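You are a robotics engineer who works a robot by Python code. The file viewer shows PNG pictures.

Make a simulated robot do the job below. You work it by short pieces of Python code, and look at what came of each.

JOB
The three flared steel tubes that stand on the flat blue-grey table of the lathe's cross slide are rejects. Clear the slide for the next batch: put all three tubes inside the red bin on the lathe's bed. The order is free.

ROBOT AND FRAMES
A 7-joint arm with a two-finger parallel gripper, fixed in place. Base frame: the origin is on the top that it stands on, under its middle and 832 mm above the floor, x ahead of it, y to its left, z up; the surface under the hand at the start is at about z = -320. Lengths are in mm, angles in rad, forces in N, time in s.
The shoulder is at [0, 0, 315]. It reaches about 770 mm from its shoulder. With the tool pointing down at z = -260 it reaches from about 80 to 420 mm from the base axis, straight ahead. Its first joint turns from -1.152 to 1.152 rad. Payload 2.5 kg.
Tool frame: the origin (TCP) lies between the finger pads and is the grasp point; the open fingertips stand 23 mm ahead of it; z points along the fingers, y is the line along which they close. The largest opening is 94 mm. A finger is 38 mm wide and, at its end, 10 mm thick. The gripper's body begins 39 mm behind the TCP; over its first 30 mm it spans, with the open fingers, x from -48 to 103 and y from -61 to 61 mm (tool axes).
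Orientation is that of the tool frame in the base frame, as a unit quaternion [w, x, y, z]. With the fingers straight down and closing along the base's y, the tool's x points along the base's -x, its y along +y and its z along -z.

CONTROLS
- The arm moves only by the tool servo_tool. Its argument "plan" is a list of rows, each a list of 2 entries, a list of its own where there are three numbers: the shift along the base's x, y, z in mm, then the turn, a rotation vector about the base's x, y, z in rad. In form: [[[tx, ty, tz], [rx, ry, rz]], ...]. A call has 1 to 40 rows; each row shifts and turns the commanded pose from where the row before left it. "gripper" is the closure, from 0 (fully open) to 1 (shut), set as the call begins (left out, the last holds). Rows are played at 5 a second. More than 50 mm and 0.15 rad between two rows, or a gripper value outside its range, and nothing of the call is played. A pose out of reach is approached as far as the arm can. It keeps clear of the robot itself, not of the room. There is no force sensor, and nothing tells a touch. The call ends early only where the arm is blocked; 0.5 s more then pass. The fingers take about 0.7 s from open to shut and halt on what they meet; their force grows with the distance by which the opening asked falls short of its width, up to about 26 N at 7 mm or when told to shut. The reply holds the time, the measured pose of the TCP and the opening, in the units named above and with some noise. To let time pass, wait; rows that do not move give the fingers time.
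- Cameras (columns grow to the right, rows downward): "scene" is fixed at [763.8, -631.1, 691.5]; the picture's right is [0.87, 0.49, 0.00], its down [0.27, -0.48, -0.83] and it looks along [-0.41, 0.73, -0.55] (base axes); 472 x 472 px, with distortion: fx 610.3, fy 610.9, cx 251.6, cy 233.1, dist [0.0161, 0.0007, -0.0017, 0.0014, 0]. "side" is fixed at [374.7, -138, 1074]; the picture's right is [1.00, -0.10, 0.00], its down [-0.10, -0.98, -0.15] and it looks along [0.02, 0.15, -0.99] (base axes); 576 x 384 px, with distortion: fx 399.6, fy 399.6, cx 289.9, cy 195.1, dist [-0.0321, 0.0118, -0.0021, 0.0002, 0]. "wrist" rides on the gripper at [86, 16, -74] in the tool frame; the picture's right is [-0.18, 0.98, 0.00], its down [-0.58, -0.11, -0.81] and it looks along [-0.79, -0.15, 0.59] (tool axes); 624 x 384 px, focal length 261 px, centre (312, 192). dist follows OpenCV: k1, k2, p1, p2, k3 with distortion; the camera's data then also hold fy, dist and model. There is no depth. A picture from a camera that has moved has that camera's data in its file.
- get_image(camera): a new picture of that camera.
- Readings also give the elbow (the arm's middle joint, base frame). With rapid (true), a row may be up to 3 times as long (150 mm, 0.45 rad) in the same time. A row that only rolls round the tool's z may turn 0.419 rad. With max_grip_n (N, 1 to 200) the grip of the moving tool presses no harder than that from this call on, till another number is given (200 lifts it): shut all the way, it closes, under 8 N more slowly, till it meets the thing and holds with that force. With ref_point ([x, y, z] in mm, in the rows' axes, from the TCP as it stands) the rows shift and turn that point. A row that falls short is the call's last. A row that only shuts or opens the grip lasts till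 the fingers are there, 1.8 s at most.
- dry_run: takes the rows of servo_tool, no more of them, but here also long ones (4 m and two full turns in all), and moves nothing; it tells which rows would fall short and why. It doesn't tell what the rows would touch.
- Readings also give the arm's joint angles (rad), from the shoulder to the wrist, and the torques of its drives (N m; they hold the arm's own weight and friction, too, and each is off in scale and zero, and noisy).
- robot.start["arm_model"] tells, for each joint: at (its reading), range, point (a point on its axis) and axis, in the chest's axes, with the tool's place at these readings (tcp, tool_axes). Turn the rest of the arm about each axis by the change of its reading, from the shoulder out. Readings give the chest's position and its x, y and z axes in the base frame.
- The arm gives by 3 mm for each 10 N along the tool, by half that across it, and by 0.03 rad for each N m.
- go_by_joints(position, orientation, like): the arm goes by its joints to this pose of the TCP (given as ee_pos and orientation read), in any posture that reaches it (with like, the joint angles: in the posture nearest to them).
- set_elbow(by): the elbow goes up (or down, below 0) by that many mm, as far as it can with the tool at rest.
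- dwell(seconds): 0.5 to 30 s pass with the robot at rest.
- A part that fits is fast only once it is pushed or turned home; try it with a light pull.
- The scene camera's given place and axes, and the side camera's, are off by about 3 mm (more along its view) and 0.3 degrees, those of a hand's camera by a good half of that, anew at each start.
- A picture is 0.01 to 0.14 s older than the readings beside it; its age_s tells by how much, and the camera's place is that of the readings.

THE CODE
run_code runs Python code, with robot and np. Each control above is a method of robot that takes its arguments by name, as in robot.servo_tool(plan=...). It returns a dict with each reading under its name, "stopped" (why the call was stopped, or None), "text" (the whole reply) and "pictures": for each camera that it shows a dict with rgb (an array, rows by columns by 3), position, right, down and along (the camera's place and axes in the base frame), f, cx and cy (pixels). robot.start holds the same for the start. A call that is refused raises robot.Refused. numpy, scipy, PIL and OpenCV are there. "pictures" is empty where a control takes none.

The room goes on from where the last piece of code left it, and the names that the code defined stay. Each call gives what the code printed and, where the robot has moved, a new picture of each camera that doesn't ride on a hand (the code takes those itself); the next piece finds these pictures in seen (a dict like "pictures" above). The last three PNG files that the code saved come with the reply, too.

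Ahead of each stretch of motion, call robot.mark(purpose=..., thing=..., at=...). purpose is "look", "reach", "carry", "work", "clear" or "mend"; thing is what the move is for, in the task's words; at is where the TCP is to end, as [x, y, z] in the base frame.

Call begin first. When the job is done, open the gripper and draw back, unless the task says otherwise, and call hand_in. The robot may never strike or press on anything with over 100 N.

Request:
begin()

```text
The code runs in /workdir/runs/start0.
clock: 0.0
ee_pos: [358.4, -248.7, 386.4]
orientation: [0.0, 0.0, 1.0, 0.0]
width: 94.0
joint angles: [0.604, 0.38, 0.002, 1.37, 0.0, 1.391, -0.604]
joint torques: [-0.21, -9.86, 0.27, -4.66, -0.03, 0.02, -0.04]
elbow: [113.3, -77.7, 585.0]
chest position: [-0.7, -0.5, 315.9]
chest axes: [[1.0, -0.0004, 0.0], [0.0004, 1.0, 0.0], [0.0, 0.0, 1.0]]
at 0 s; pictures: scene, side
```

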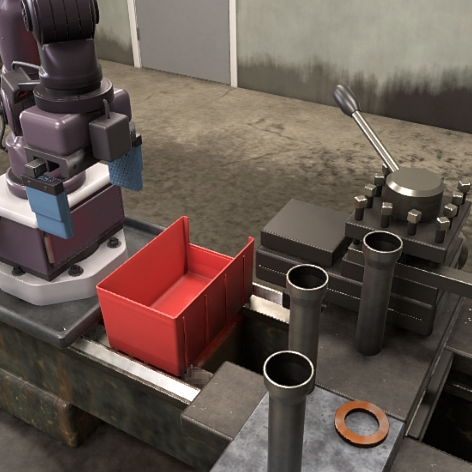

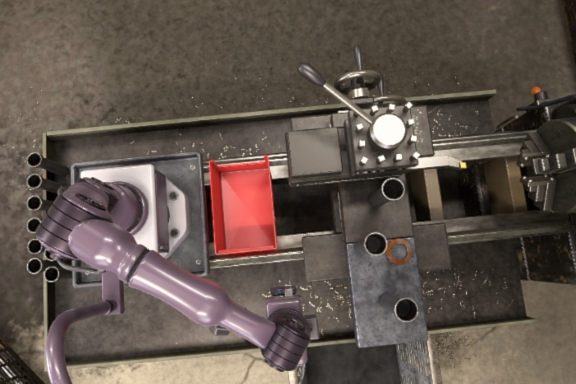

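```python
import cv2, numpy as np
from PIL import Image
print(robot.start.keys())
print(robot.start['text'])
print(robot.start['arm_model'])
for k,v in robot.start['pictures'].items():
    print(k,{a:b for a,b in v.items() if a!='rgb'})
    im=v['rgb']
    Image.fromarray(cv2.resize(im,None,fx=3 if k=='scene' else 3,fy=3,interpolation=cv2.INTER_CUBIC)).save(f'{k}0.png')
w=robot.get_image(camera='wrist')
print(w['text'])
v=w['pictures']['wrist'];print({a:b for a,b in v.items() if a!='rgb'})
Image.fromarray(cv2.resize(v['rgb'],None,fx=2,fy=2,interpolation=cv2.INTER_CUBIC)).save('wrist0.png')
```

```text
dict_keys(['stopped', 'text', 'clock', 'ee_pos', 'orientation', 'width', 'joint angles', 'joint torques', 'elbow', 'chest position', 'chest axes', 'pictures', 'arm_model'])
clock: 0.0
ee_pos: [358.4, -248.7, 386.4]
orientation: [0.0, 0.0, 1.0, 0.0]
width: 94.0
joint angles: [0.604, 0.38, 0.002, 1.37, 0.0, 1.391, -0.604]
joint torques: [-0.21, -9.86, 0.27, -4.66, -0.03, 0.02, -0.04]
elbow: [113.3, -77.7, 585.0]
chest position: [-0.7, -0.5, 315.9]
chest axes: [[1.0, -0.0004, 0.0], [0.0004, 1.0, 0.0], [0.0, 0.0, 1.0]]
{'at': [0.60476, 0.38013, 0.00087, 1.37061, -0.00035, 1.39068, -0.60353], 'range': [[-1.11701, 1.11701], [-1.46608, 2.05949], [-2.56563, 2.56563], [0.03491, 2.56563], [-2.86234, 2.86234], [-2.00713, 2.00713], [-3.00197, 3.00197]], 'point': [[0.0, 0.0, -115.0], [0.0, 0.0, 0.0], [27.5, -19.0, 83.6], [112.5, -77.7, 268.4], [194.3, -134.1, 278.2], [359.5, -248.1, 241.7], [359.5, -248.1, 177.7]], 'axis': [[0.0, 0.0, -1.0], [0.5686, 0.8226, 0.0], [0.3053, -0.211, 0.9286], [0.5679, 0.8231, 0.0003], [0.8099, -0.5586, -0.179], [0.5678, 0.8232, -0.0001], [0.0, -0.0001, -1.0]], 'slides': [False, False, False, False, False, False, False], 'tcp': [359.5, -248.1, 70.7], 'tool_axes':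 [[-1.0, 0.0004, 0.0], [0.0004, 1.0, -0.0001], [0.0, -0.0001, -1.0]]}
scene {'position': array([ 763.8, -631.1,  691.5]), 'right': array([0.8705, 0.4922, 0.    ]), 'down': array([ 0.2711, -0.4795, -0.8346]), 'along': array([-0.4107,  0.7265, -0.5509]), 'f': 610.3, 'cx': 251.6, 'cy': 233.1, 'fy': 610.9, 'dist': array([ 0.0161,  0.0007, -0.0017,  0.0014,  0.    ]), 'model': 'radial', 'age_s': 0.118}
wrist {'position': array([ 272.6, -232.4,  460.2]), 'right': array([1.854e-01, 9.827e-01, 6.000e-04]), 'down': array([ 0.5816, -0.1102,  0.806 ]), 'along': array([ 0.7921, -0.149 , -0.5919]), 'f': 260.9, 'cx': 312.0, 'cy': 192.0, 'age_s': 0.095}
side {'position': array([ 374.7, -138. , 1074. ]), 'right': array([ 0.9952, -0.0983,  0.    ]), 'down': array([-0.0971, -0.9833, -0.154 ]), 'along': array([ 0.0151,  0.1533, -0.9881]), 'f': 399.6, 'cx': 289.9, 'cy': 195.1, 'fy': 399.6, 'dist': array([-0.0321,  0.0118, -0.0021,  0.0002,  0.    ]), 'model': 'radial', 'age_s': 0.119}
taken
{'position': array([ 272.6, -232.4,  460.2]), 'right': array([1.854e-01, 9.827e-01, 6.000e-04]), 'down': array([ 0.5816, -0.1102,  0.806 ]), 'along': array([ 0.7921, -0.149 , -0.5919]), 'f': 260.9, 'cx': 312.0, 'cy': 192.0, 'age_s': 0.095}
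at 0 s; pictures: scene0.png, side0.png, wrist0.png
```

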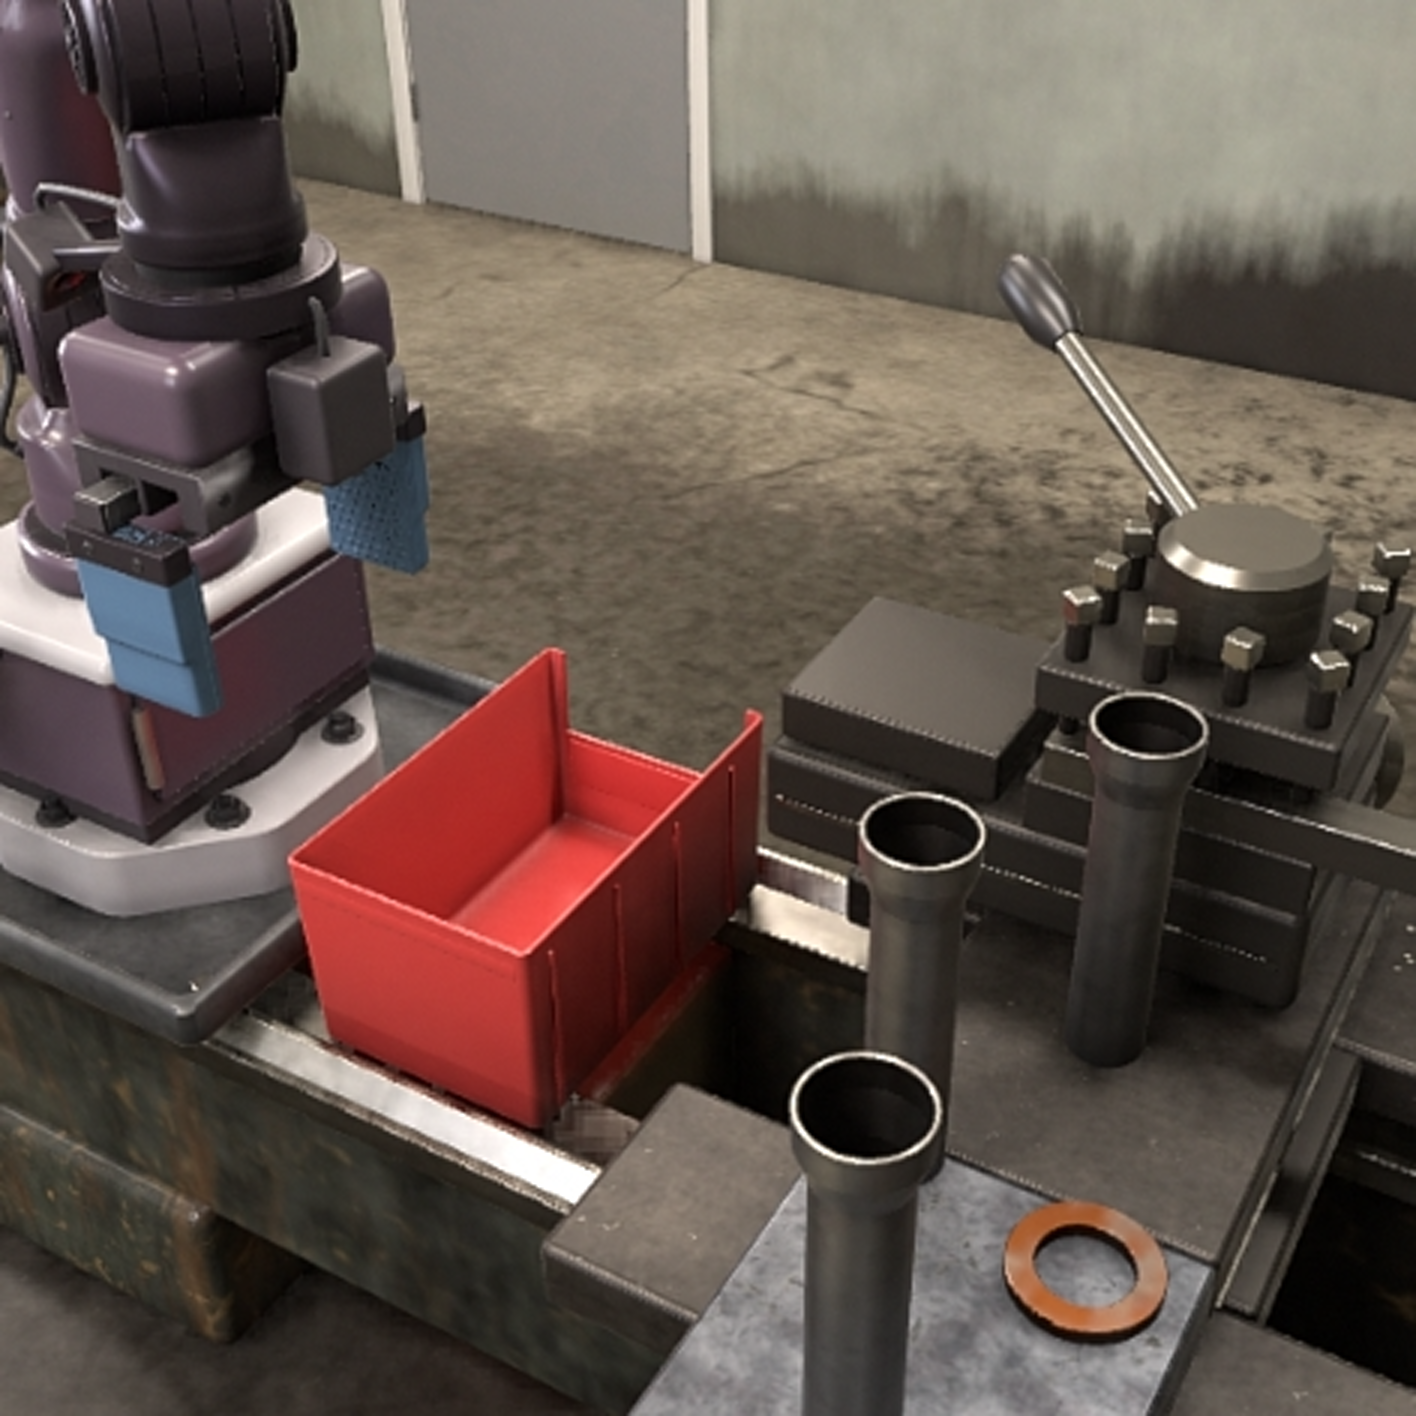

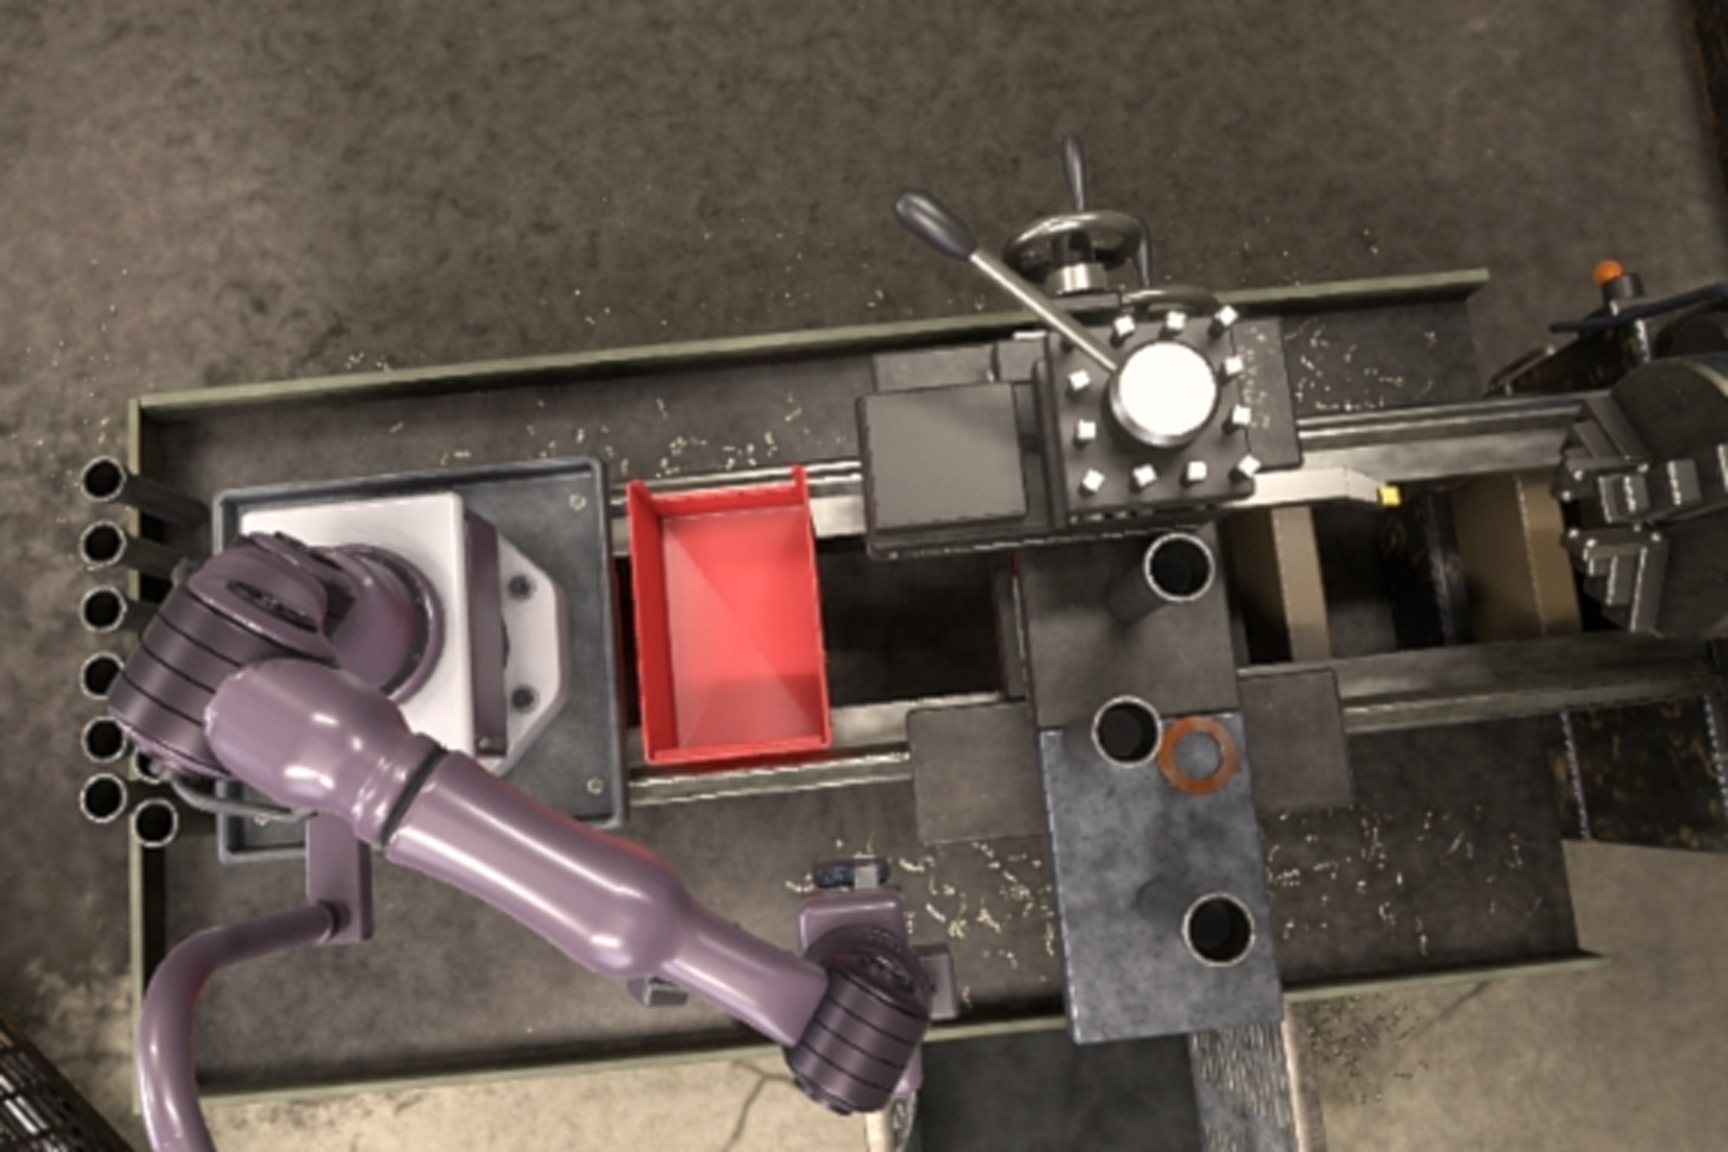

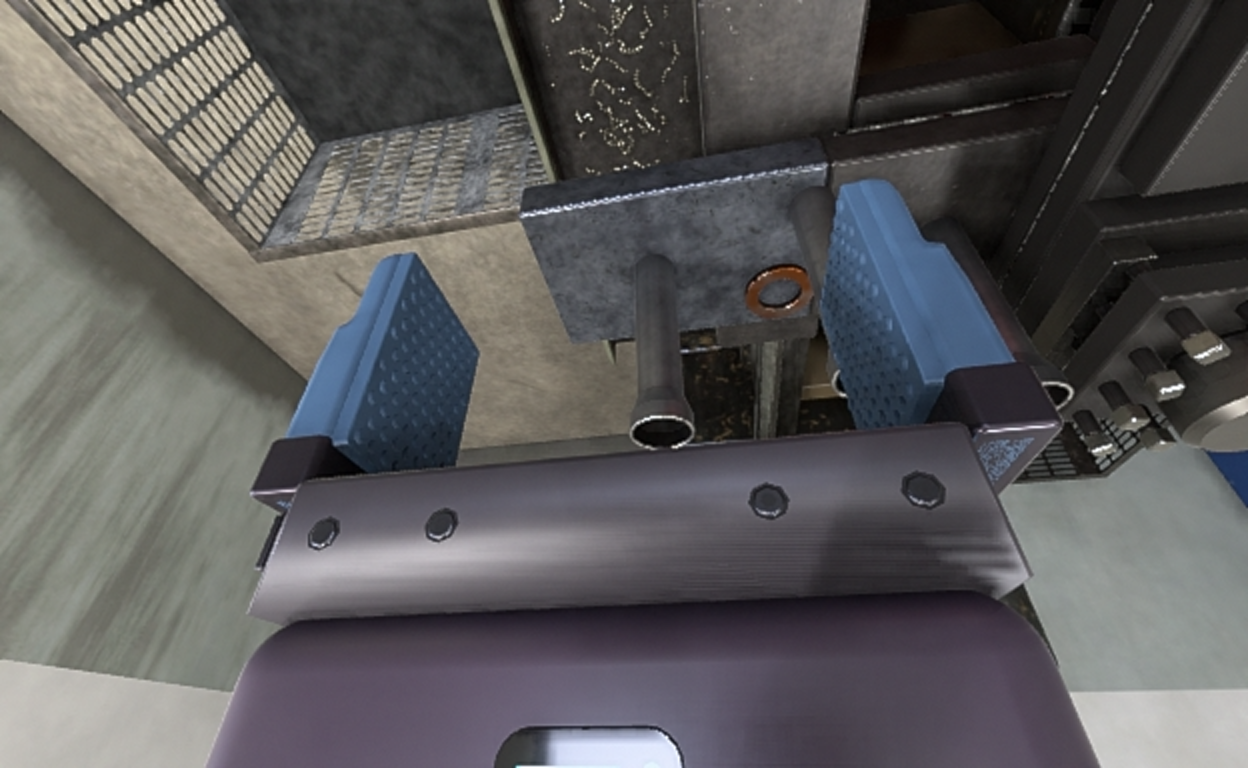

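```python
P=dict(robot.start['pictures'])
def K(c): return np.array([[c['f'],0,c['cx']],[0,c.get('fy',c['f']),c['cy']],[0,0,1.]])
def Rc(c):
    R=np.array([c['right'],c['down'],c['along']]);u,s,vt=np.linalg.svd(R);return u@vt
def ray(c,uv):
    n=cv2.undistortPoints(np.array([[uv]],float),K(c),np.array(c.get('dist',np.zeros(5)),float))[0,0]
    d=Rc(c).T@np.array([n[0],n[1],1]);return np.array(c['position'],float),d/np.linalg.norm(d)
def proj(c,X):
    X=np.atleast_2d(np.array(X,float));Y=(X-c['position'])@Rc(c).T
    p,_=cv2.projectPoints(Y,np.zeros(3),np.zeros(3),K(c),np.array(c.get('dist',np.zeros(5)),float));return p[:,0]
def tri(*a):
    A=np.zeros((3,3));b=np.zeros(3);rs=[ray(c,uv) for c,uv in a]
    for o,d in rs:
        M=np.eye(3)-np.outer(d,d);A+=M;b+=M@o
    X=np.linalg.solve(A,b);return X.round(1),[round(float(np.linalg.norm(np.cross(X-o,d))),1) for o,d in rs]
def atz(c,uv,z):
    o,d=ray(c,uv);return (o+d*(z-o[2])/d[2]).round(1)
def u3(x,y,s=3): return ((x+.5)/s-.5,(y+.5)/s-.5)
S,T,W=P['scene'],P['side'],P['wrist']
pts={'A':((866,1106),(1218,930)),'B':((923,831),(1126,731)),'C':((1149,725),(1179,567)),'ring':((1086,1266),(1197,755)),
'bin -x-y':((291,859),(646,763)),'bin +x-y':((527,954),(829,746)),'bin -x+y':((553,650),(634,483)),'bin +x+y':((755,712),(799,467)),
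'knob':((1025,270),(910,203)),'post':((1245,540),(1166,388)),'tabcorner':((1213,1268),(1240,713)),
'lowfront-x':((570,732),(660,497)),'floor -x+y':((566,815),(665,520)),'plate-x-y':((783,692),(875,530)),'plate-x+y':((877,598),(868,398)),
}
for k,(a,b) in pts.items(): print(k,tri((S,u3(*a)),(T,u3(*b))))
print(tri((S,u3(866,1106)),(T,u3(1218,930)),(W,u3(661,431,2))))
def crop(c,x0,y0,x1,y1,s,name,g=1):
    im=c['rgb'][y0:y1,x0:x1]
    im=(255*(im/255.)**g).astype(np.uint8)
    Image.fromarray(cv2.resize(im,None,fx=s,fy=s,interpolation=cv2.INTER_CUBIC)).save(name)
crop(S,230,210,430,472,5,'a.png',.7);crop(T,330,160,450,360,7,'b.png',.7);crop(T,190,140,300,270,9,'c.png')
```

```text
A (array([ 591.8, -261. ,  271.1]), [1.9, 1.9])
B (array([ 548.2, -126.5,  272.5]), [2.0, 2.0])
C (array([598.5, -20.3, 274.2]), [2.3, 2.3])
ring (array([ 638.5, -149.1,  105.8]), [2.1, 2.1])
bin -x-y (array([ 198.5, -112.2,  113.3]), [1.1, 1.1])
bin +x-y (array([ 344.8, -112.9,  113.6]), [1.3, 1.3])
bin -x+y (array([204.3, 114.4, 117.2]), [0.4, 0.4])
bin +x+y (array([340.9, 115. , 117.5]), [0.5, 0.5])
knob (array([437.5, 218. , 358.7]), [3.1, 3.1])
post (array([598.2,  96.6, 303.5]), [2.0, 2.0])
tabcorner (array([ 680.8, -118.9,   98. ]), [2.7, 2.7])
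lowfront-x (array([215.2, 113.4,  62.6]), [1.8, 1.8])
floor -x+y (array([209.8, 107.8,   1.1]), [0.1, 0.1])
plate-x-y (array([396.9,  42.3, 190.1]), [1.6, 1.6])
plate-x+y (array([400.6, 143.1, 194.5]), [0.3, 0.3])
(array([ 591.3, -262.6,  269.2]), [3.9, 0.7, 3.9])
at 0 s; pictures: a.png, b.png, c.png
```

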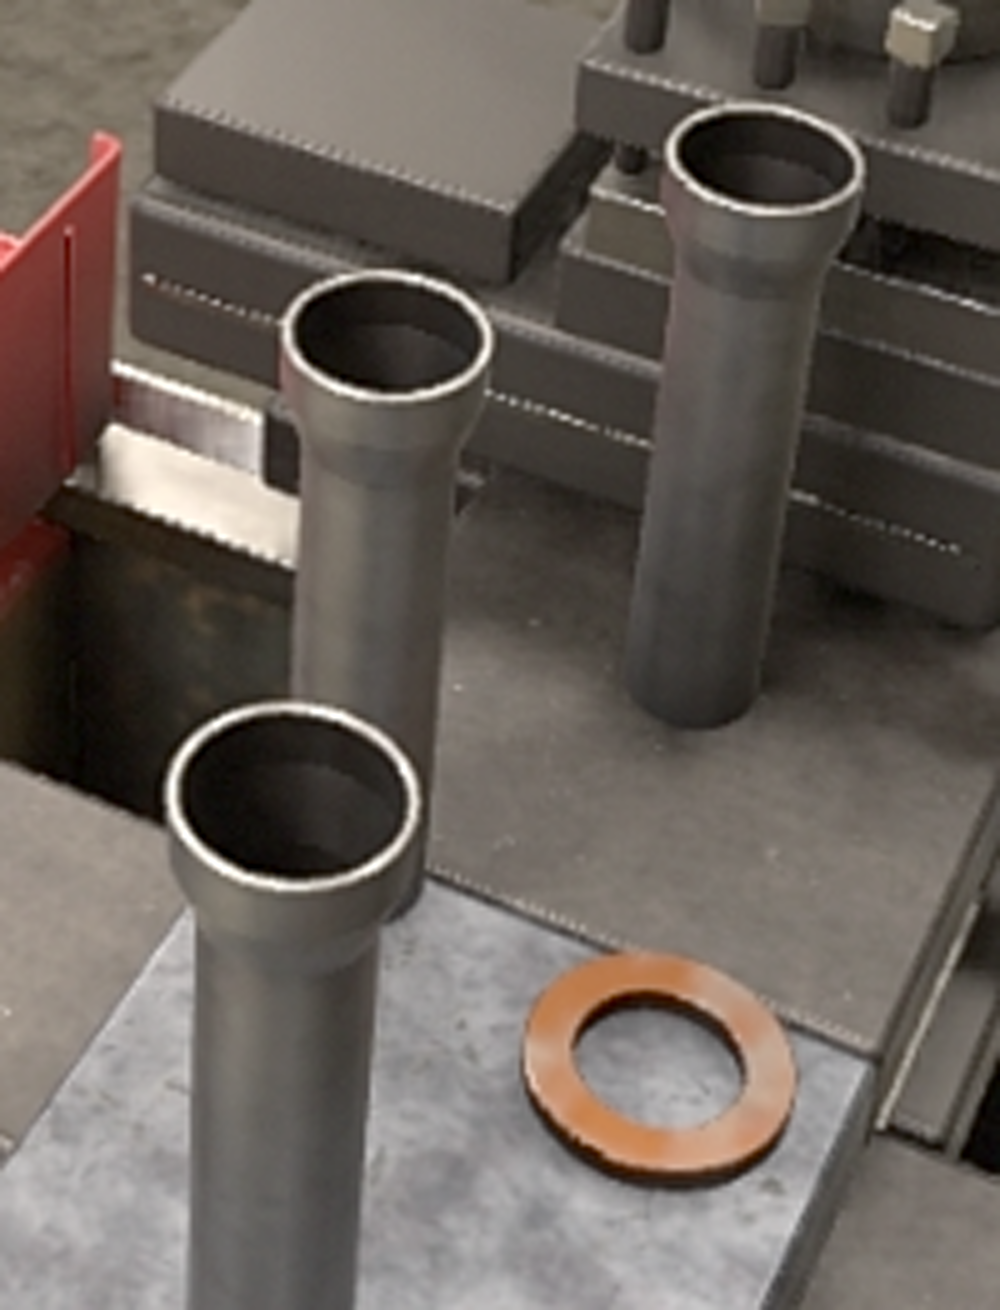

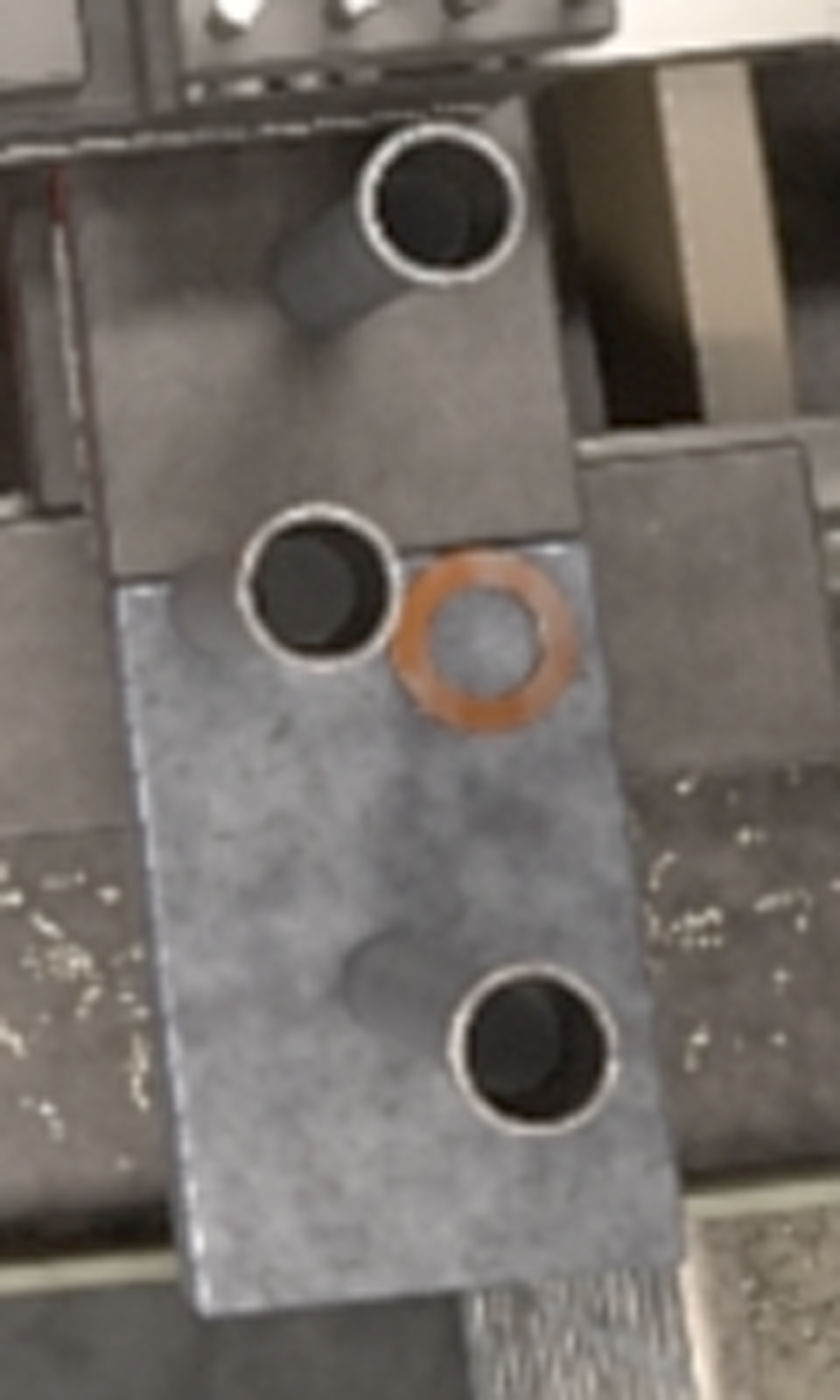

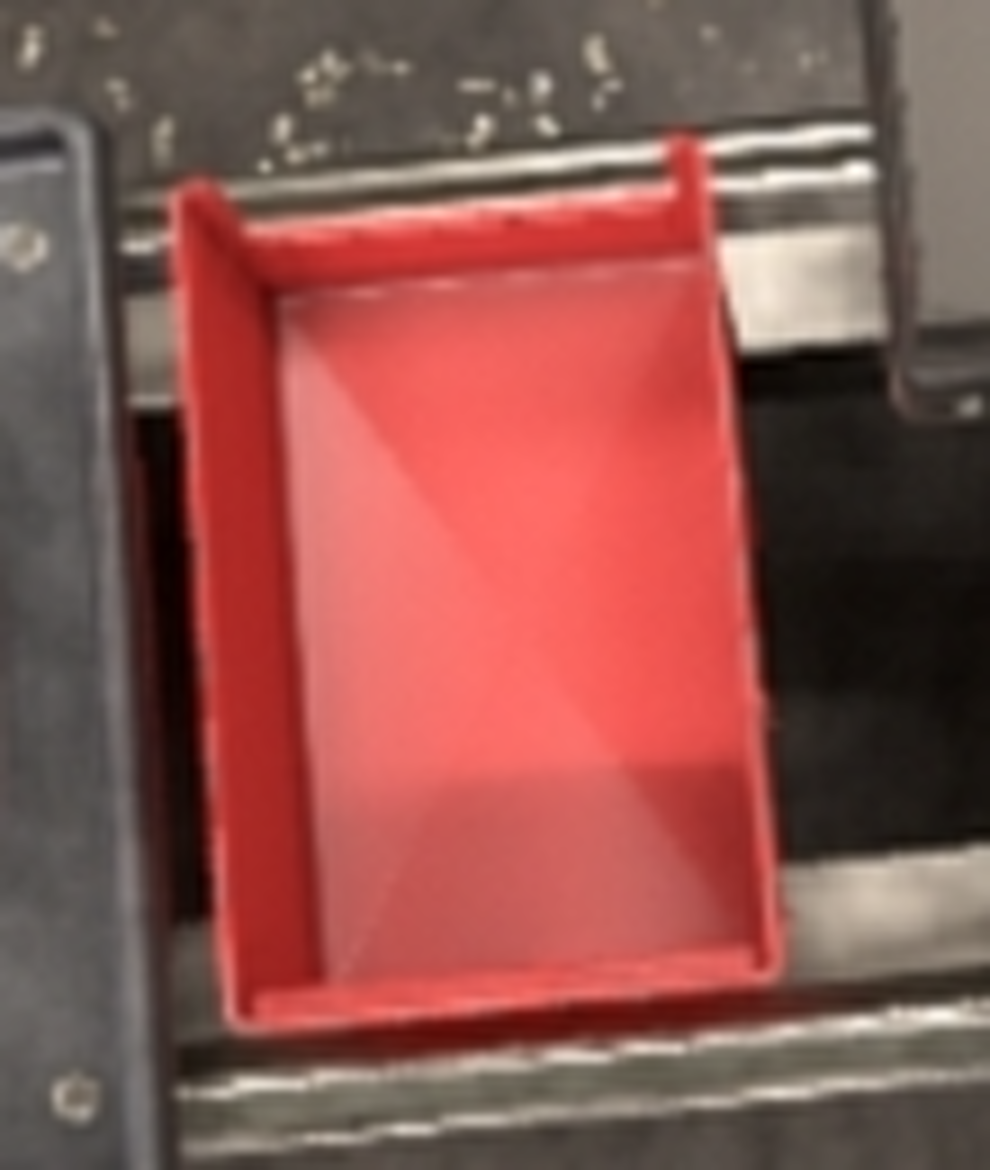

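```python
def avg(cam,n=6):
    ps=[robot.get_image(camera=cam)['pictures'][cam] for _ in range(n)]
    c=dict(ps[-1]);c['rgb']=np.mean([p['rgb'] for p in ps],0).round().astype(np.uint8);return c
S=avg('scene');T=avg('side');W=avg('wrist',3)
crop(S,0,30,160,250,6,'a.png',.6);crop(T,200,275,330,384,9,'b.png',.7);crop(S,85,205,265,390,7,'c.png',.8)
```

```text
at 0 s; pictures: a.png, b.png, c.png
```

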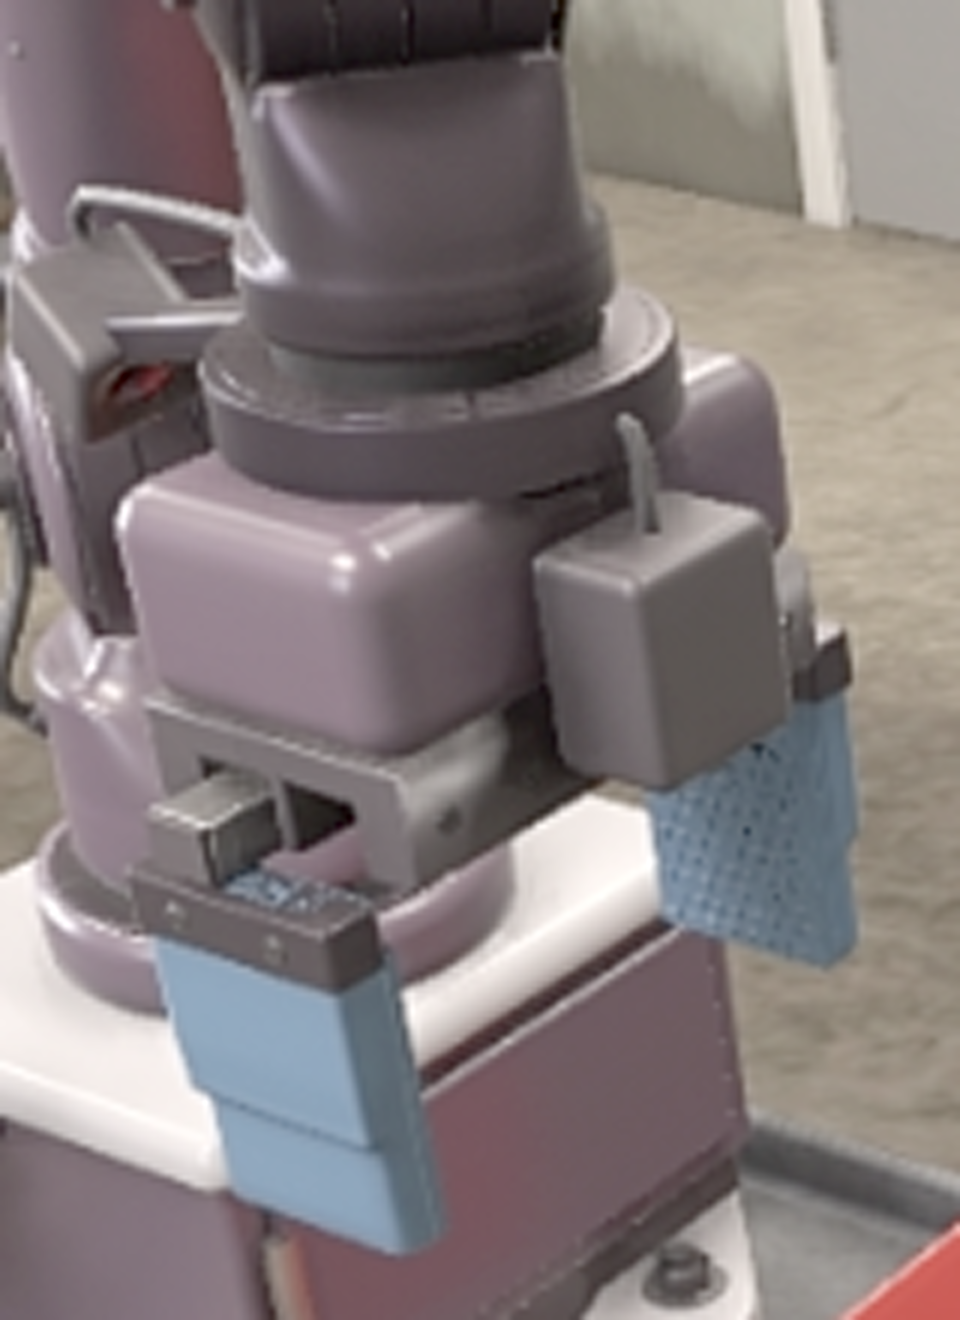

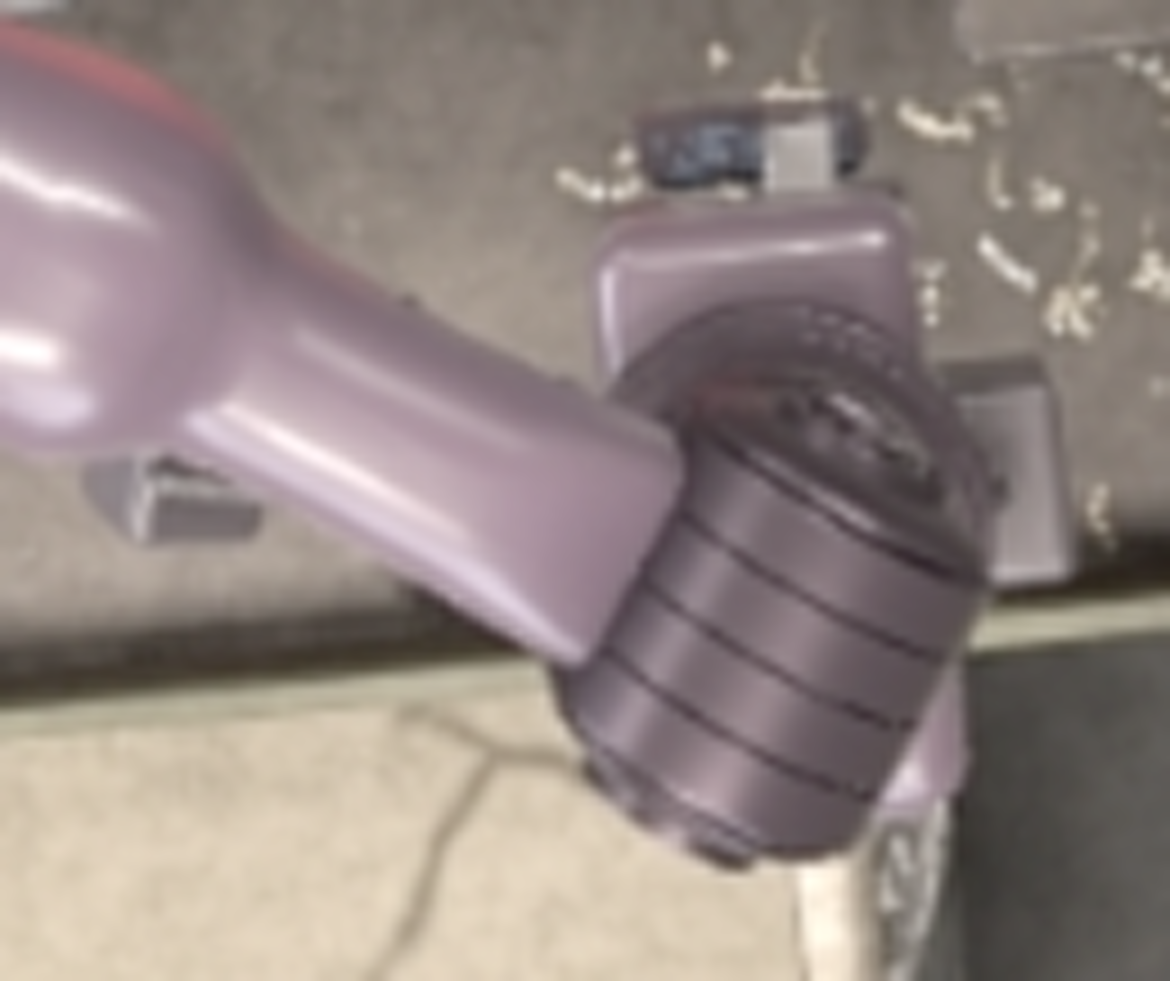

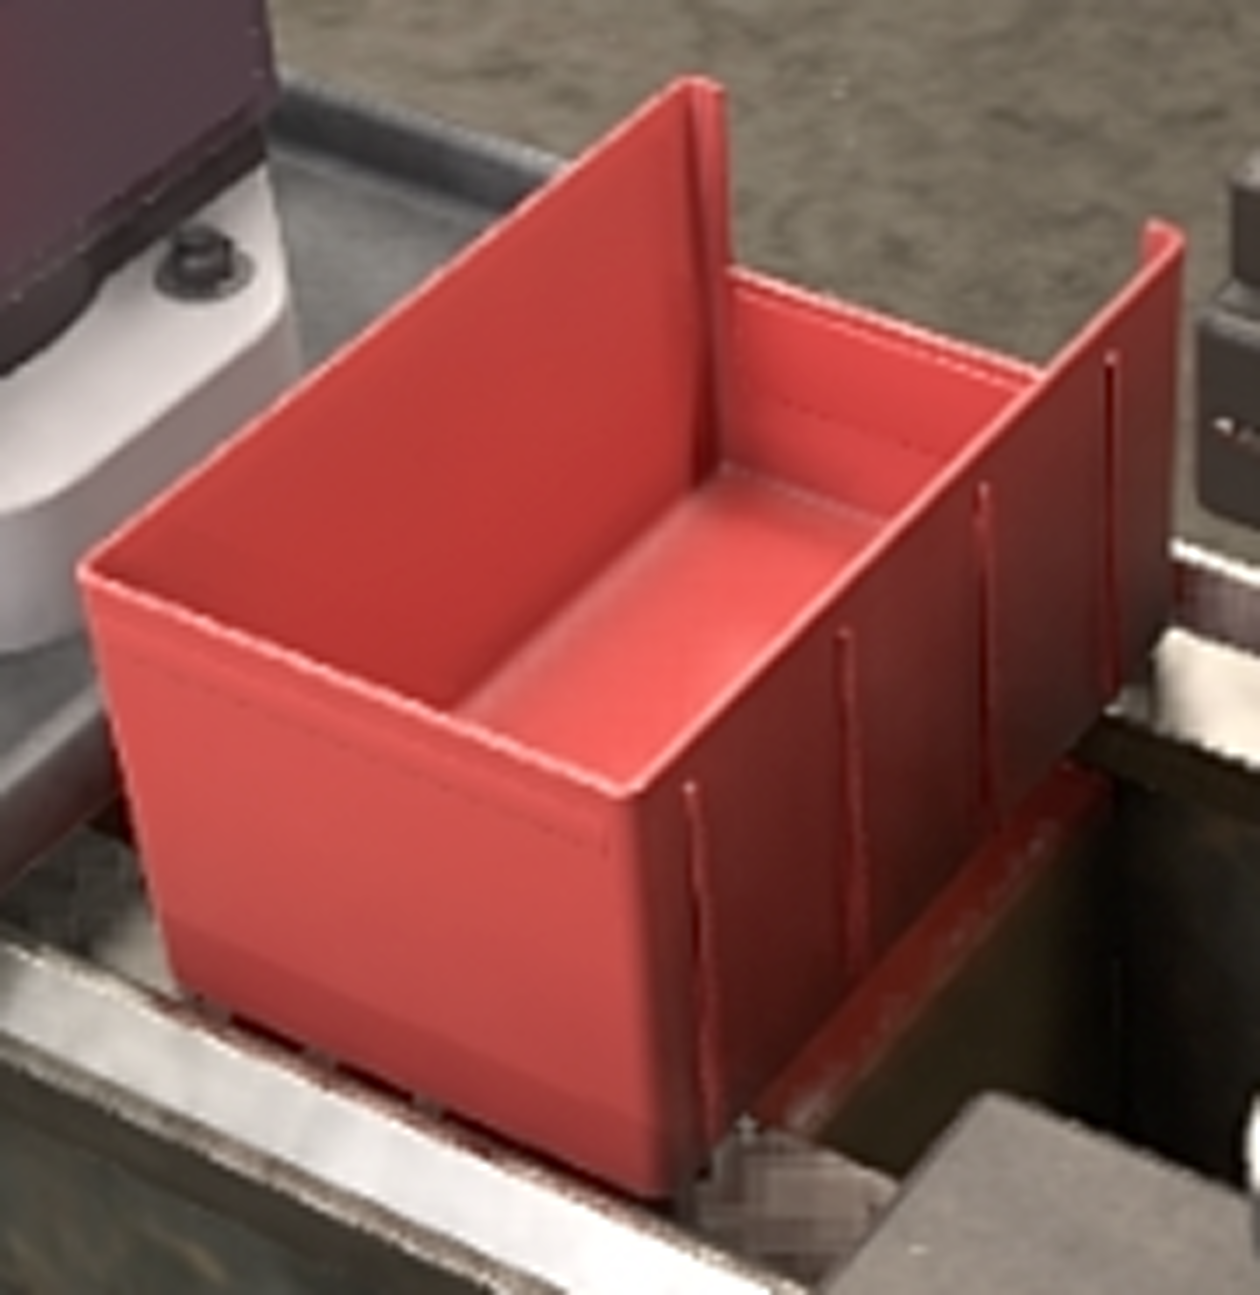

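```python
from scipy.spatial.transform import Rotation as Rot, Slerp
from scipy.optimize import least_squares
from scipy.ndimage import map_coordinates
def q2R(q): return Rot.from_quat([q[1],q[2],q[3],q[0]]).as_matrix()
def R2q(R): q=Rot.from_matrix(R).as_quat();return [q[3],q[0],q[1],q[2]]
def boxe(lo,hi):
    import itertools
    V=[np.array(v,float) for v in itertools.product(*zip(lo,hi))]
    return [np.array([a,b]) for i,a in enumerate(V) for b in V[i+1:] if (a!=b).sum()==1]
def circ(c,r,n=48): t=np.linspace(0,2*np.pi,n+1);return np.c_[c[0]+r*np.cos(t),c[1]+r*np.sin(t),0*t+c[2]]
def over(c,lines,x0,y0,x1,y1,s,name,g=.7):
    im=c['rgb'][y0:y1,x0:x1];im=(255*(im/255.)**g).astype(np.uint8)
    im=cv2.resize(im,None,fx=s,fy=s,interpolation=cv2.INTER_CUBIC).copy()
    for L in lines:
        if len(L)==2: L=np.linspace(L[0],L[1],8)
        p=(proj(c,L)-[x0,y0]+.5)*s-.5
        cv2.polylines(im,[(p*16).round().astype(np.int32)],False,(0,255,0),1,cv2.LINE_AA,4)
    Image.fromarray(im).save(name)
p0=np.array([358.7,-248.5,386.3]);R0=q2R([0,0,1,0])
G=boxe([-19,47,-29],[19,57,23])+boxe([-19,-57,-29],[19,-47,23])+boxe([-25,-50,-55],[25,50,-39])+boxe([-26,-52,-88],[26,52,-55])+boxe([-48,-16,-85],[-28,16,-50])
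GL=[L@R0.T+p0 for L in G]
over(S,GL,0,30,160,250,6,'a.png');over(T,GL,200,275,330,384,9,'b.png');over(W,GL,100,60,560,384,3,'c.png')
def fitrim(c,X,r):
    g=c['rgb'].astype(float).mean(2);pts=[]
    for t in np.linspace(0,2*np.pi,40,endpoint=False):
        rs=np.linspace(r-7,r+7,57);L=np.c_[X[0]+rs*np.cos(t),X[1]+rs*np.sin(t),0*rs+X[2]]
        p=proj(c,L);v=map_coordinates(g,[p[:,1],p[:,0]],order=3);pts.append(p[v.argmax()])
    return np.array(pts)
rims={}
for k,X in dict(A=(591.8,-261,271),B=(548.2,-126.5,272.5),C=(598.5,-20.3,274)).items():
    rims[k]=[(c,fitrim(c,X,21.5)) for c in (S,T)]
    for c,p in rims[k]:
        Q=np.array([atz(c,u,271) for u in p])[:,:2]
        f=least_squares(lambda v:np.linalg.norm(Q-v[:2],axis=1)-v[2],[X[0],X[1],21],loss='soft_l1',f_scale=.5)
        print(k,f.x.round(1),np.std(f.fun).round(2))
```

```text
A [ 592.9 -259.7   22.7] 0.14
A [ 590.8 -261.8   22.4] 0.23
B [ 548.2 -123.    22.7] 0.19
B [ 547.4 -128.2   22.4] 0.23
C [598.4 -13.3  22.8] 0.24
C [597.5 -21.   22.3] 0.2
at 0 s; pictures: a.png, b.png, c.png
```

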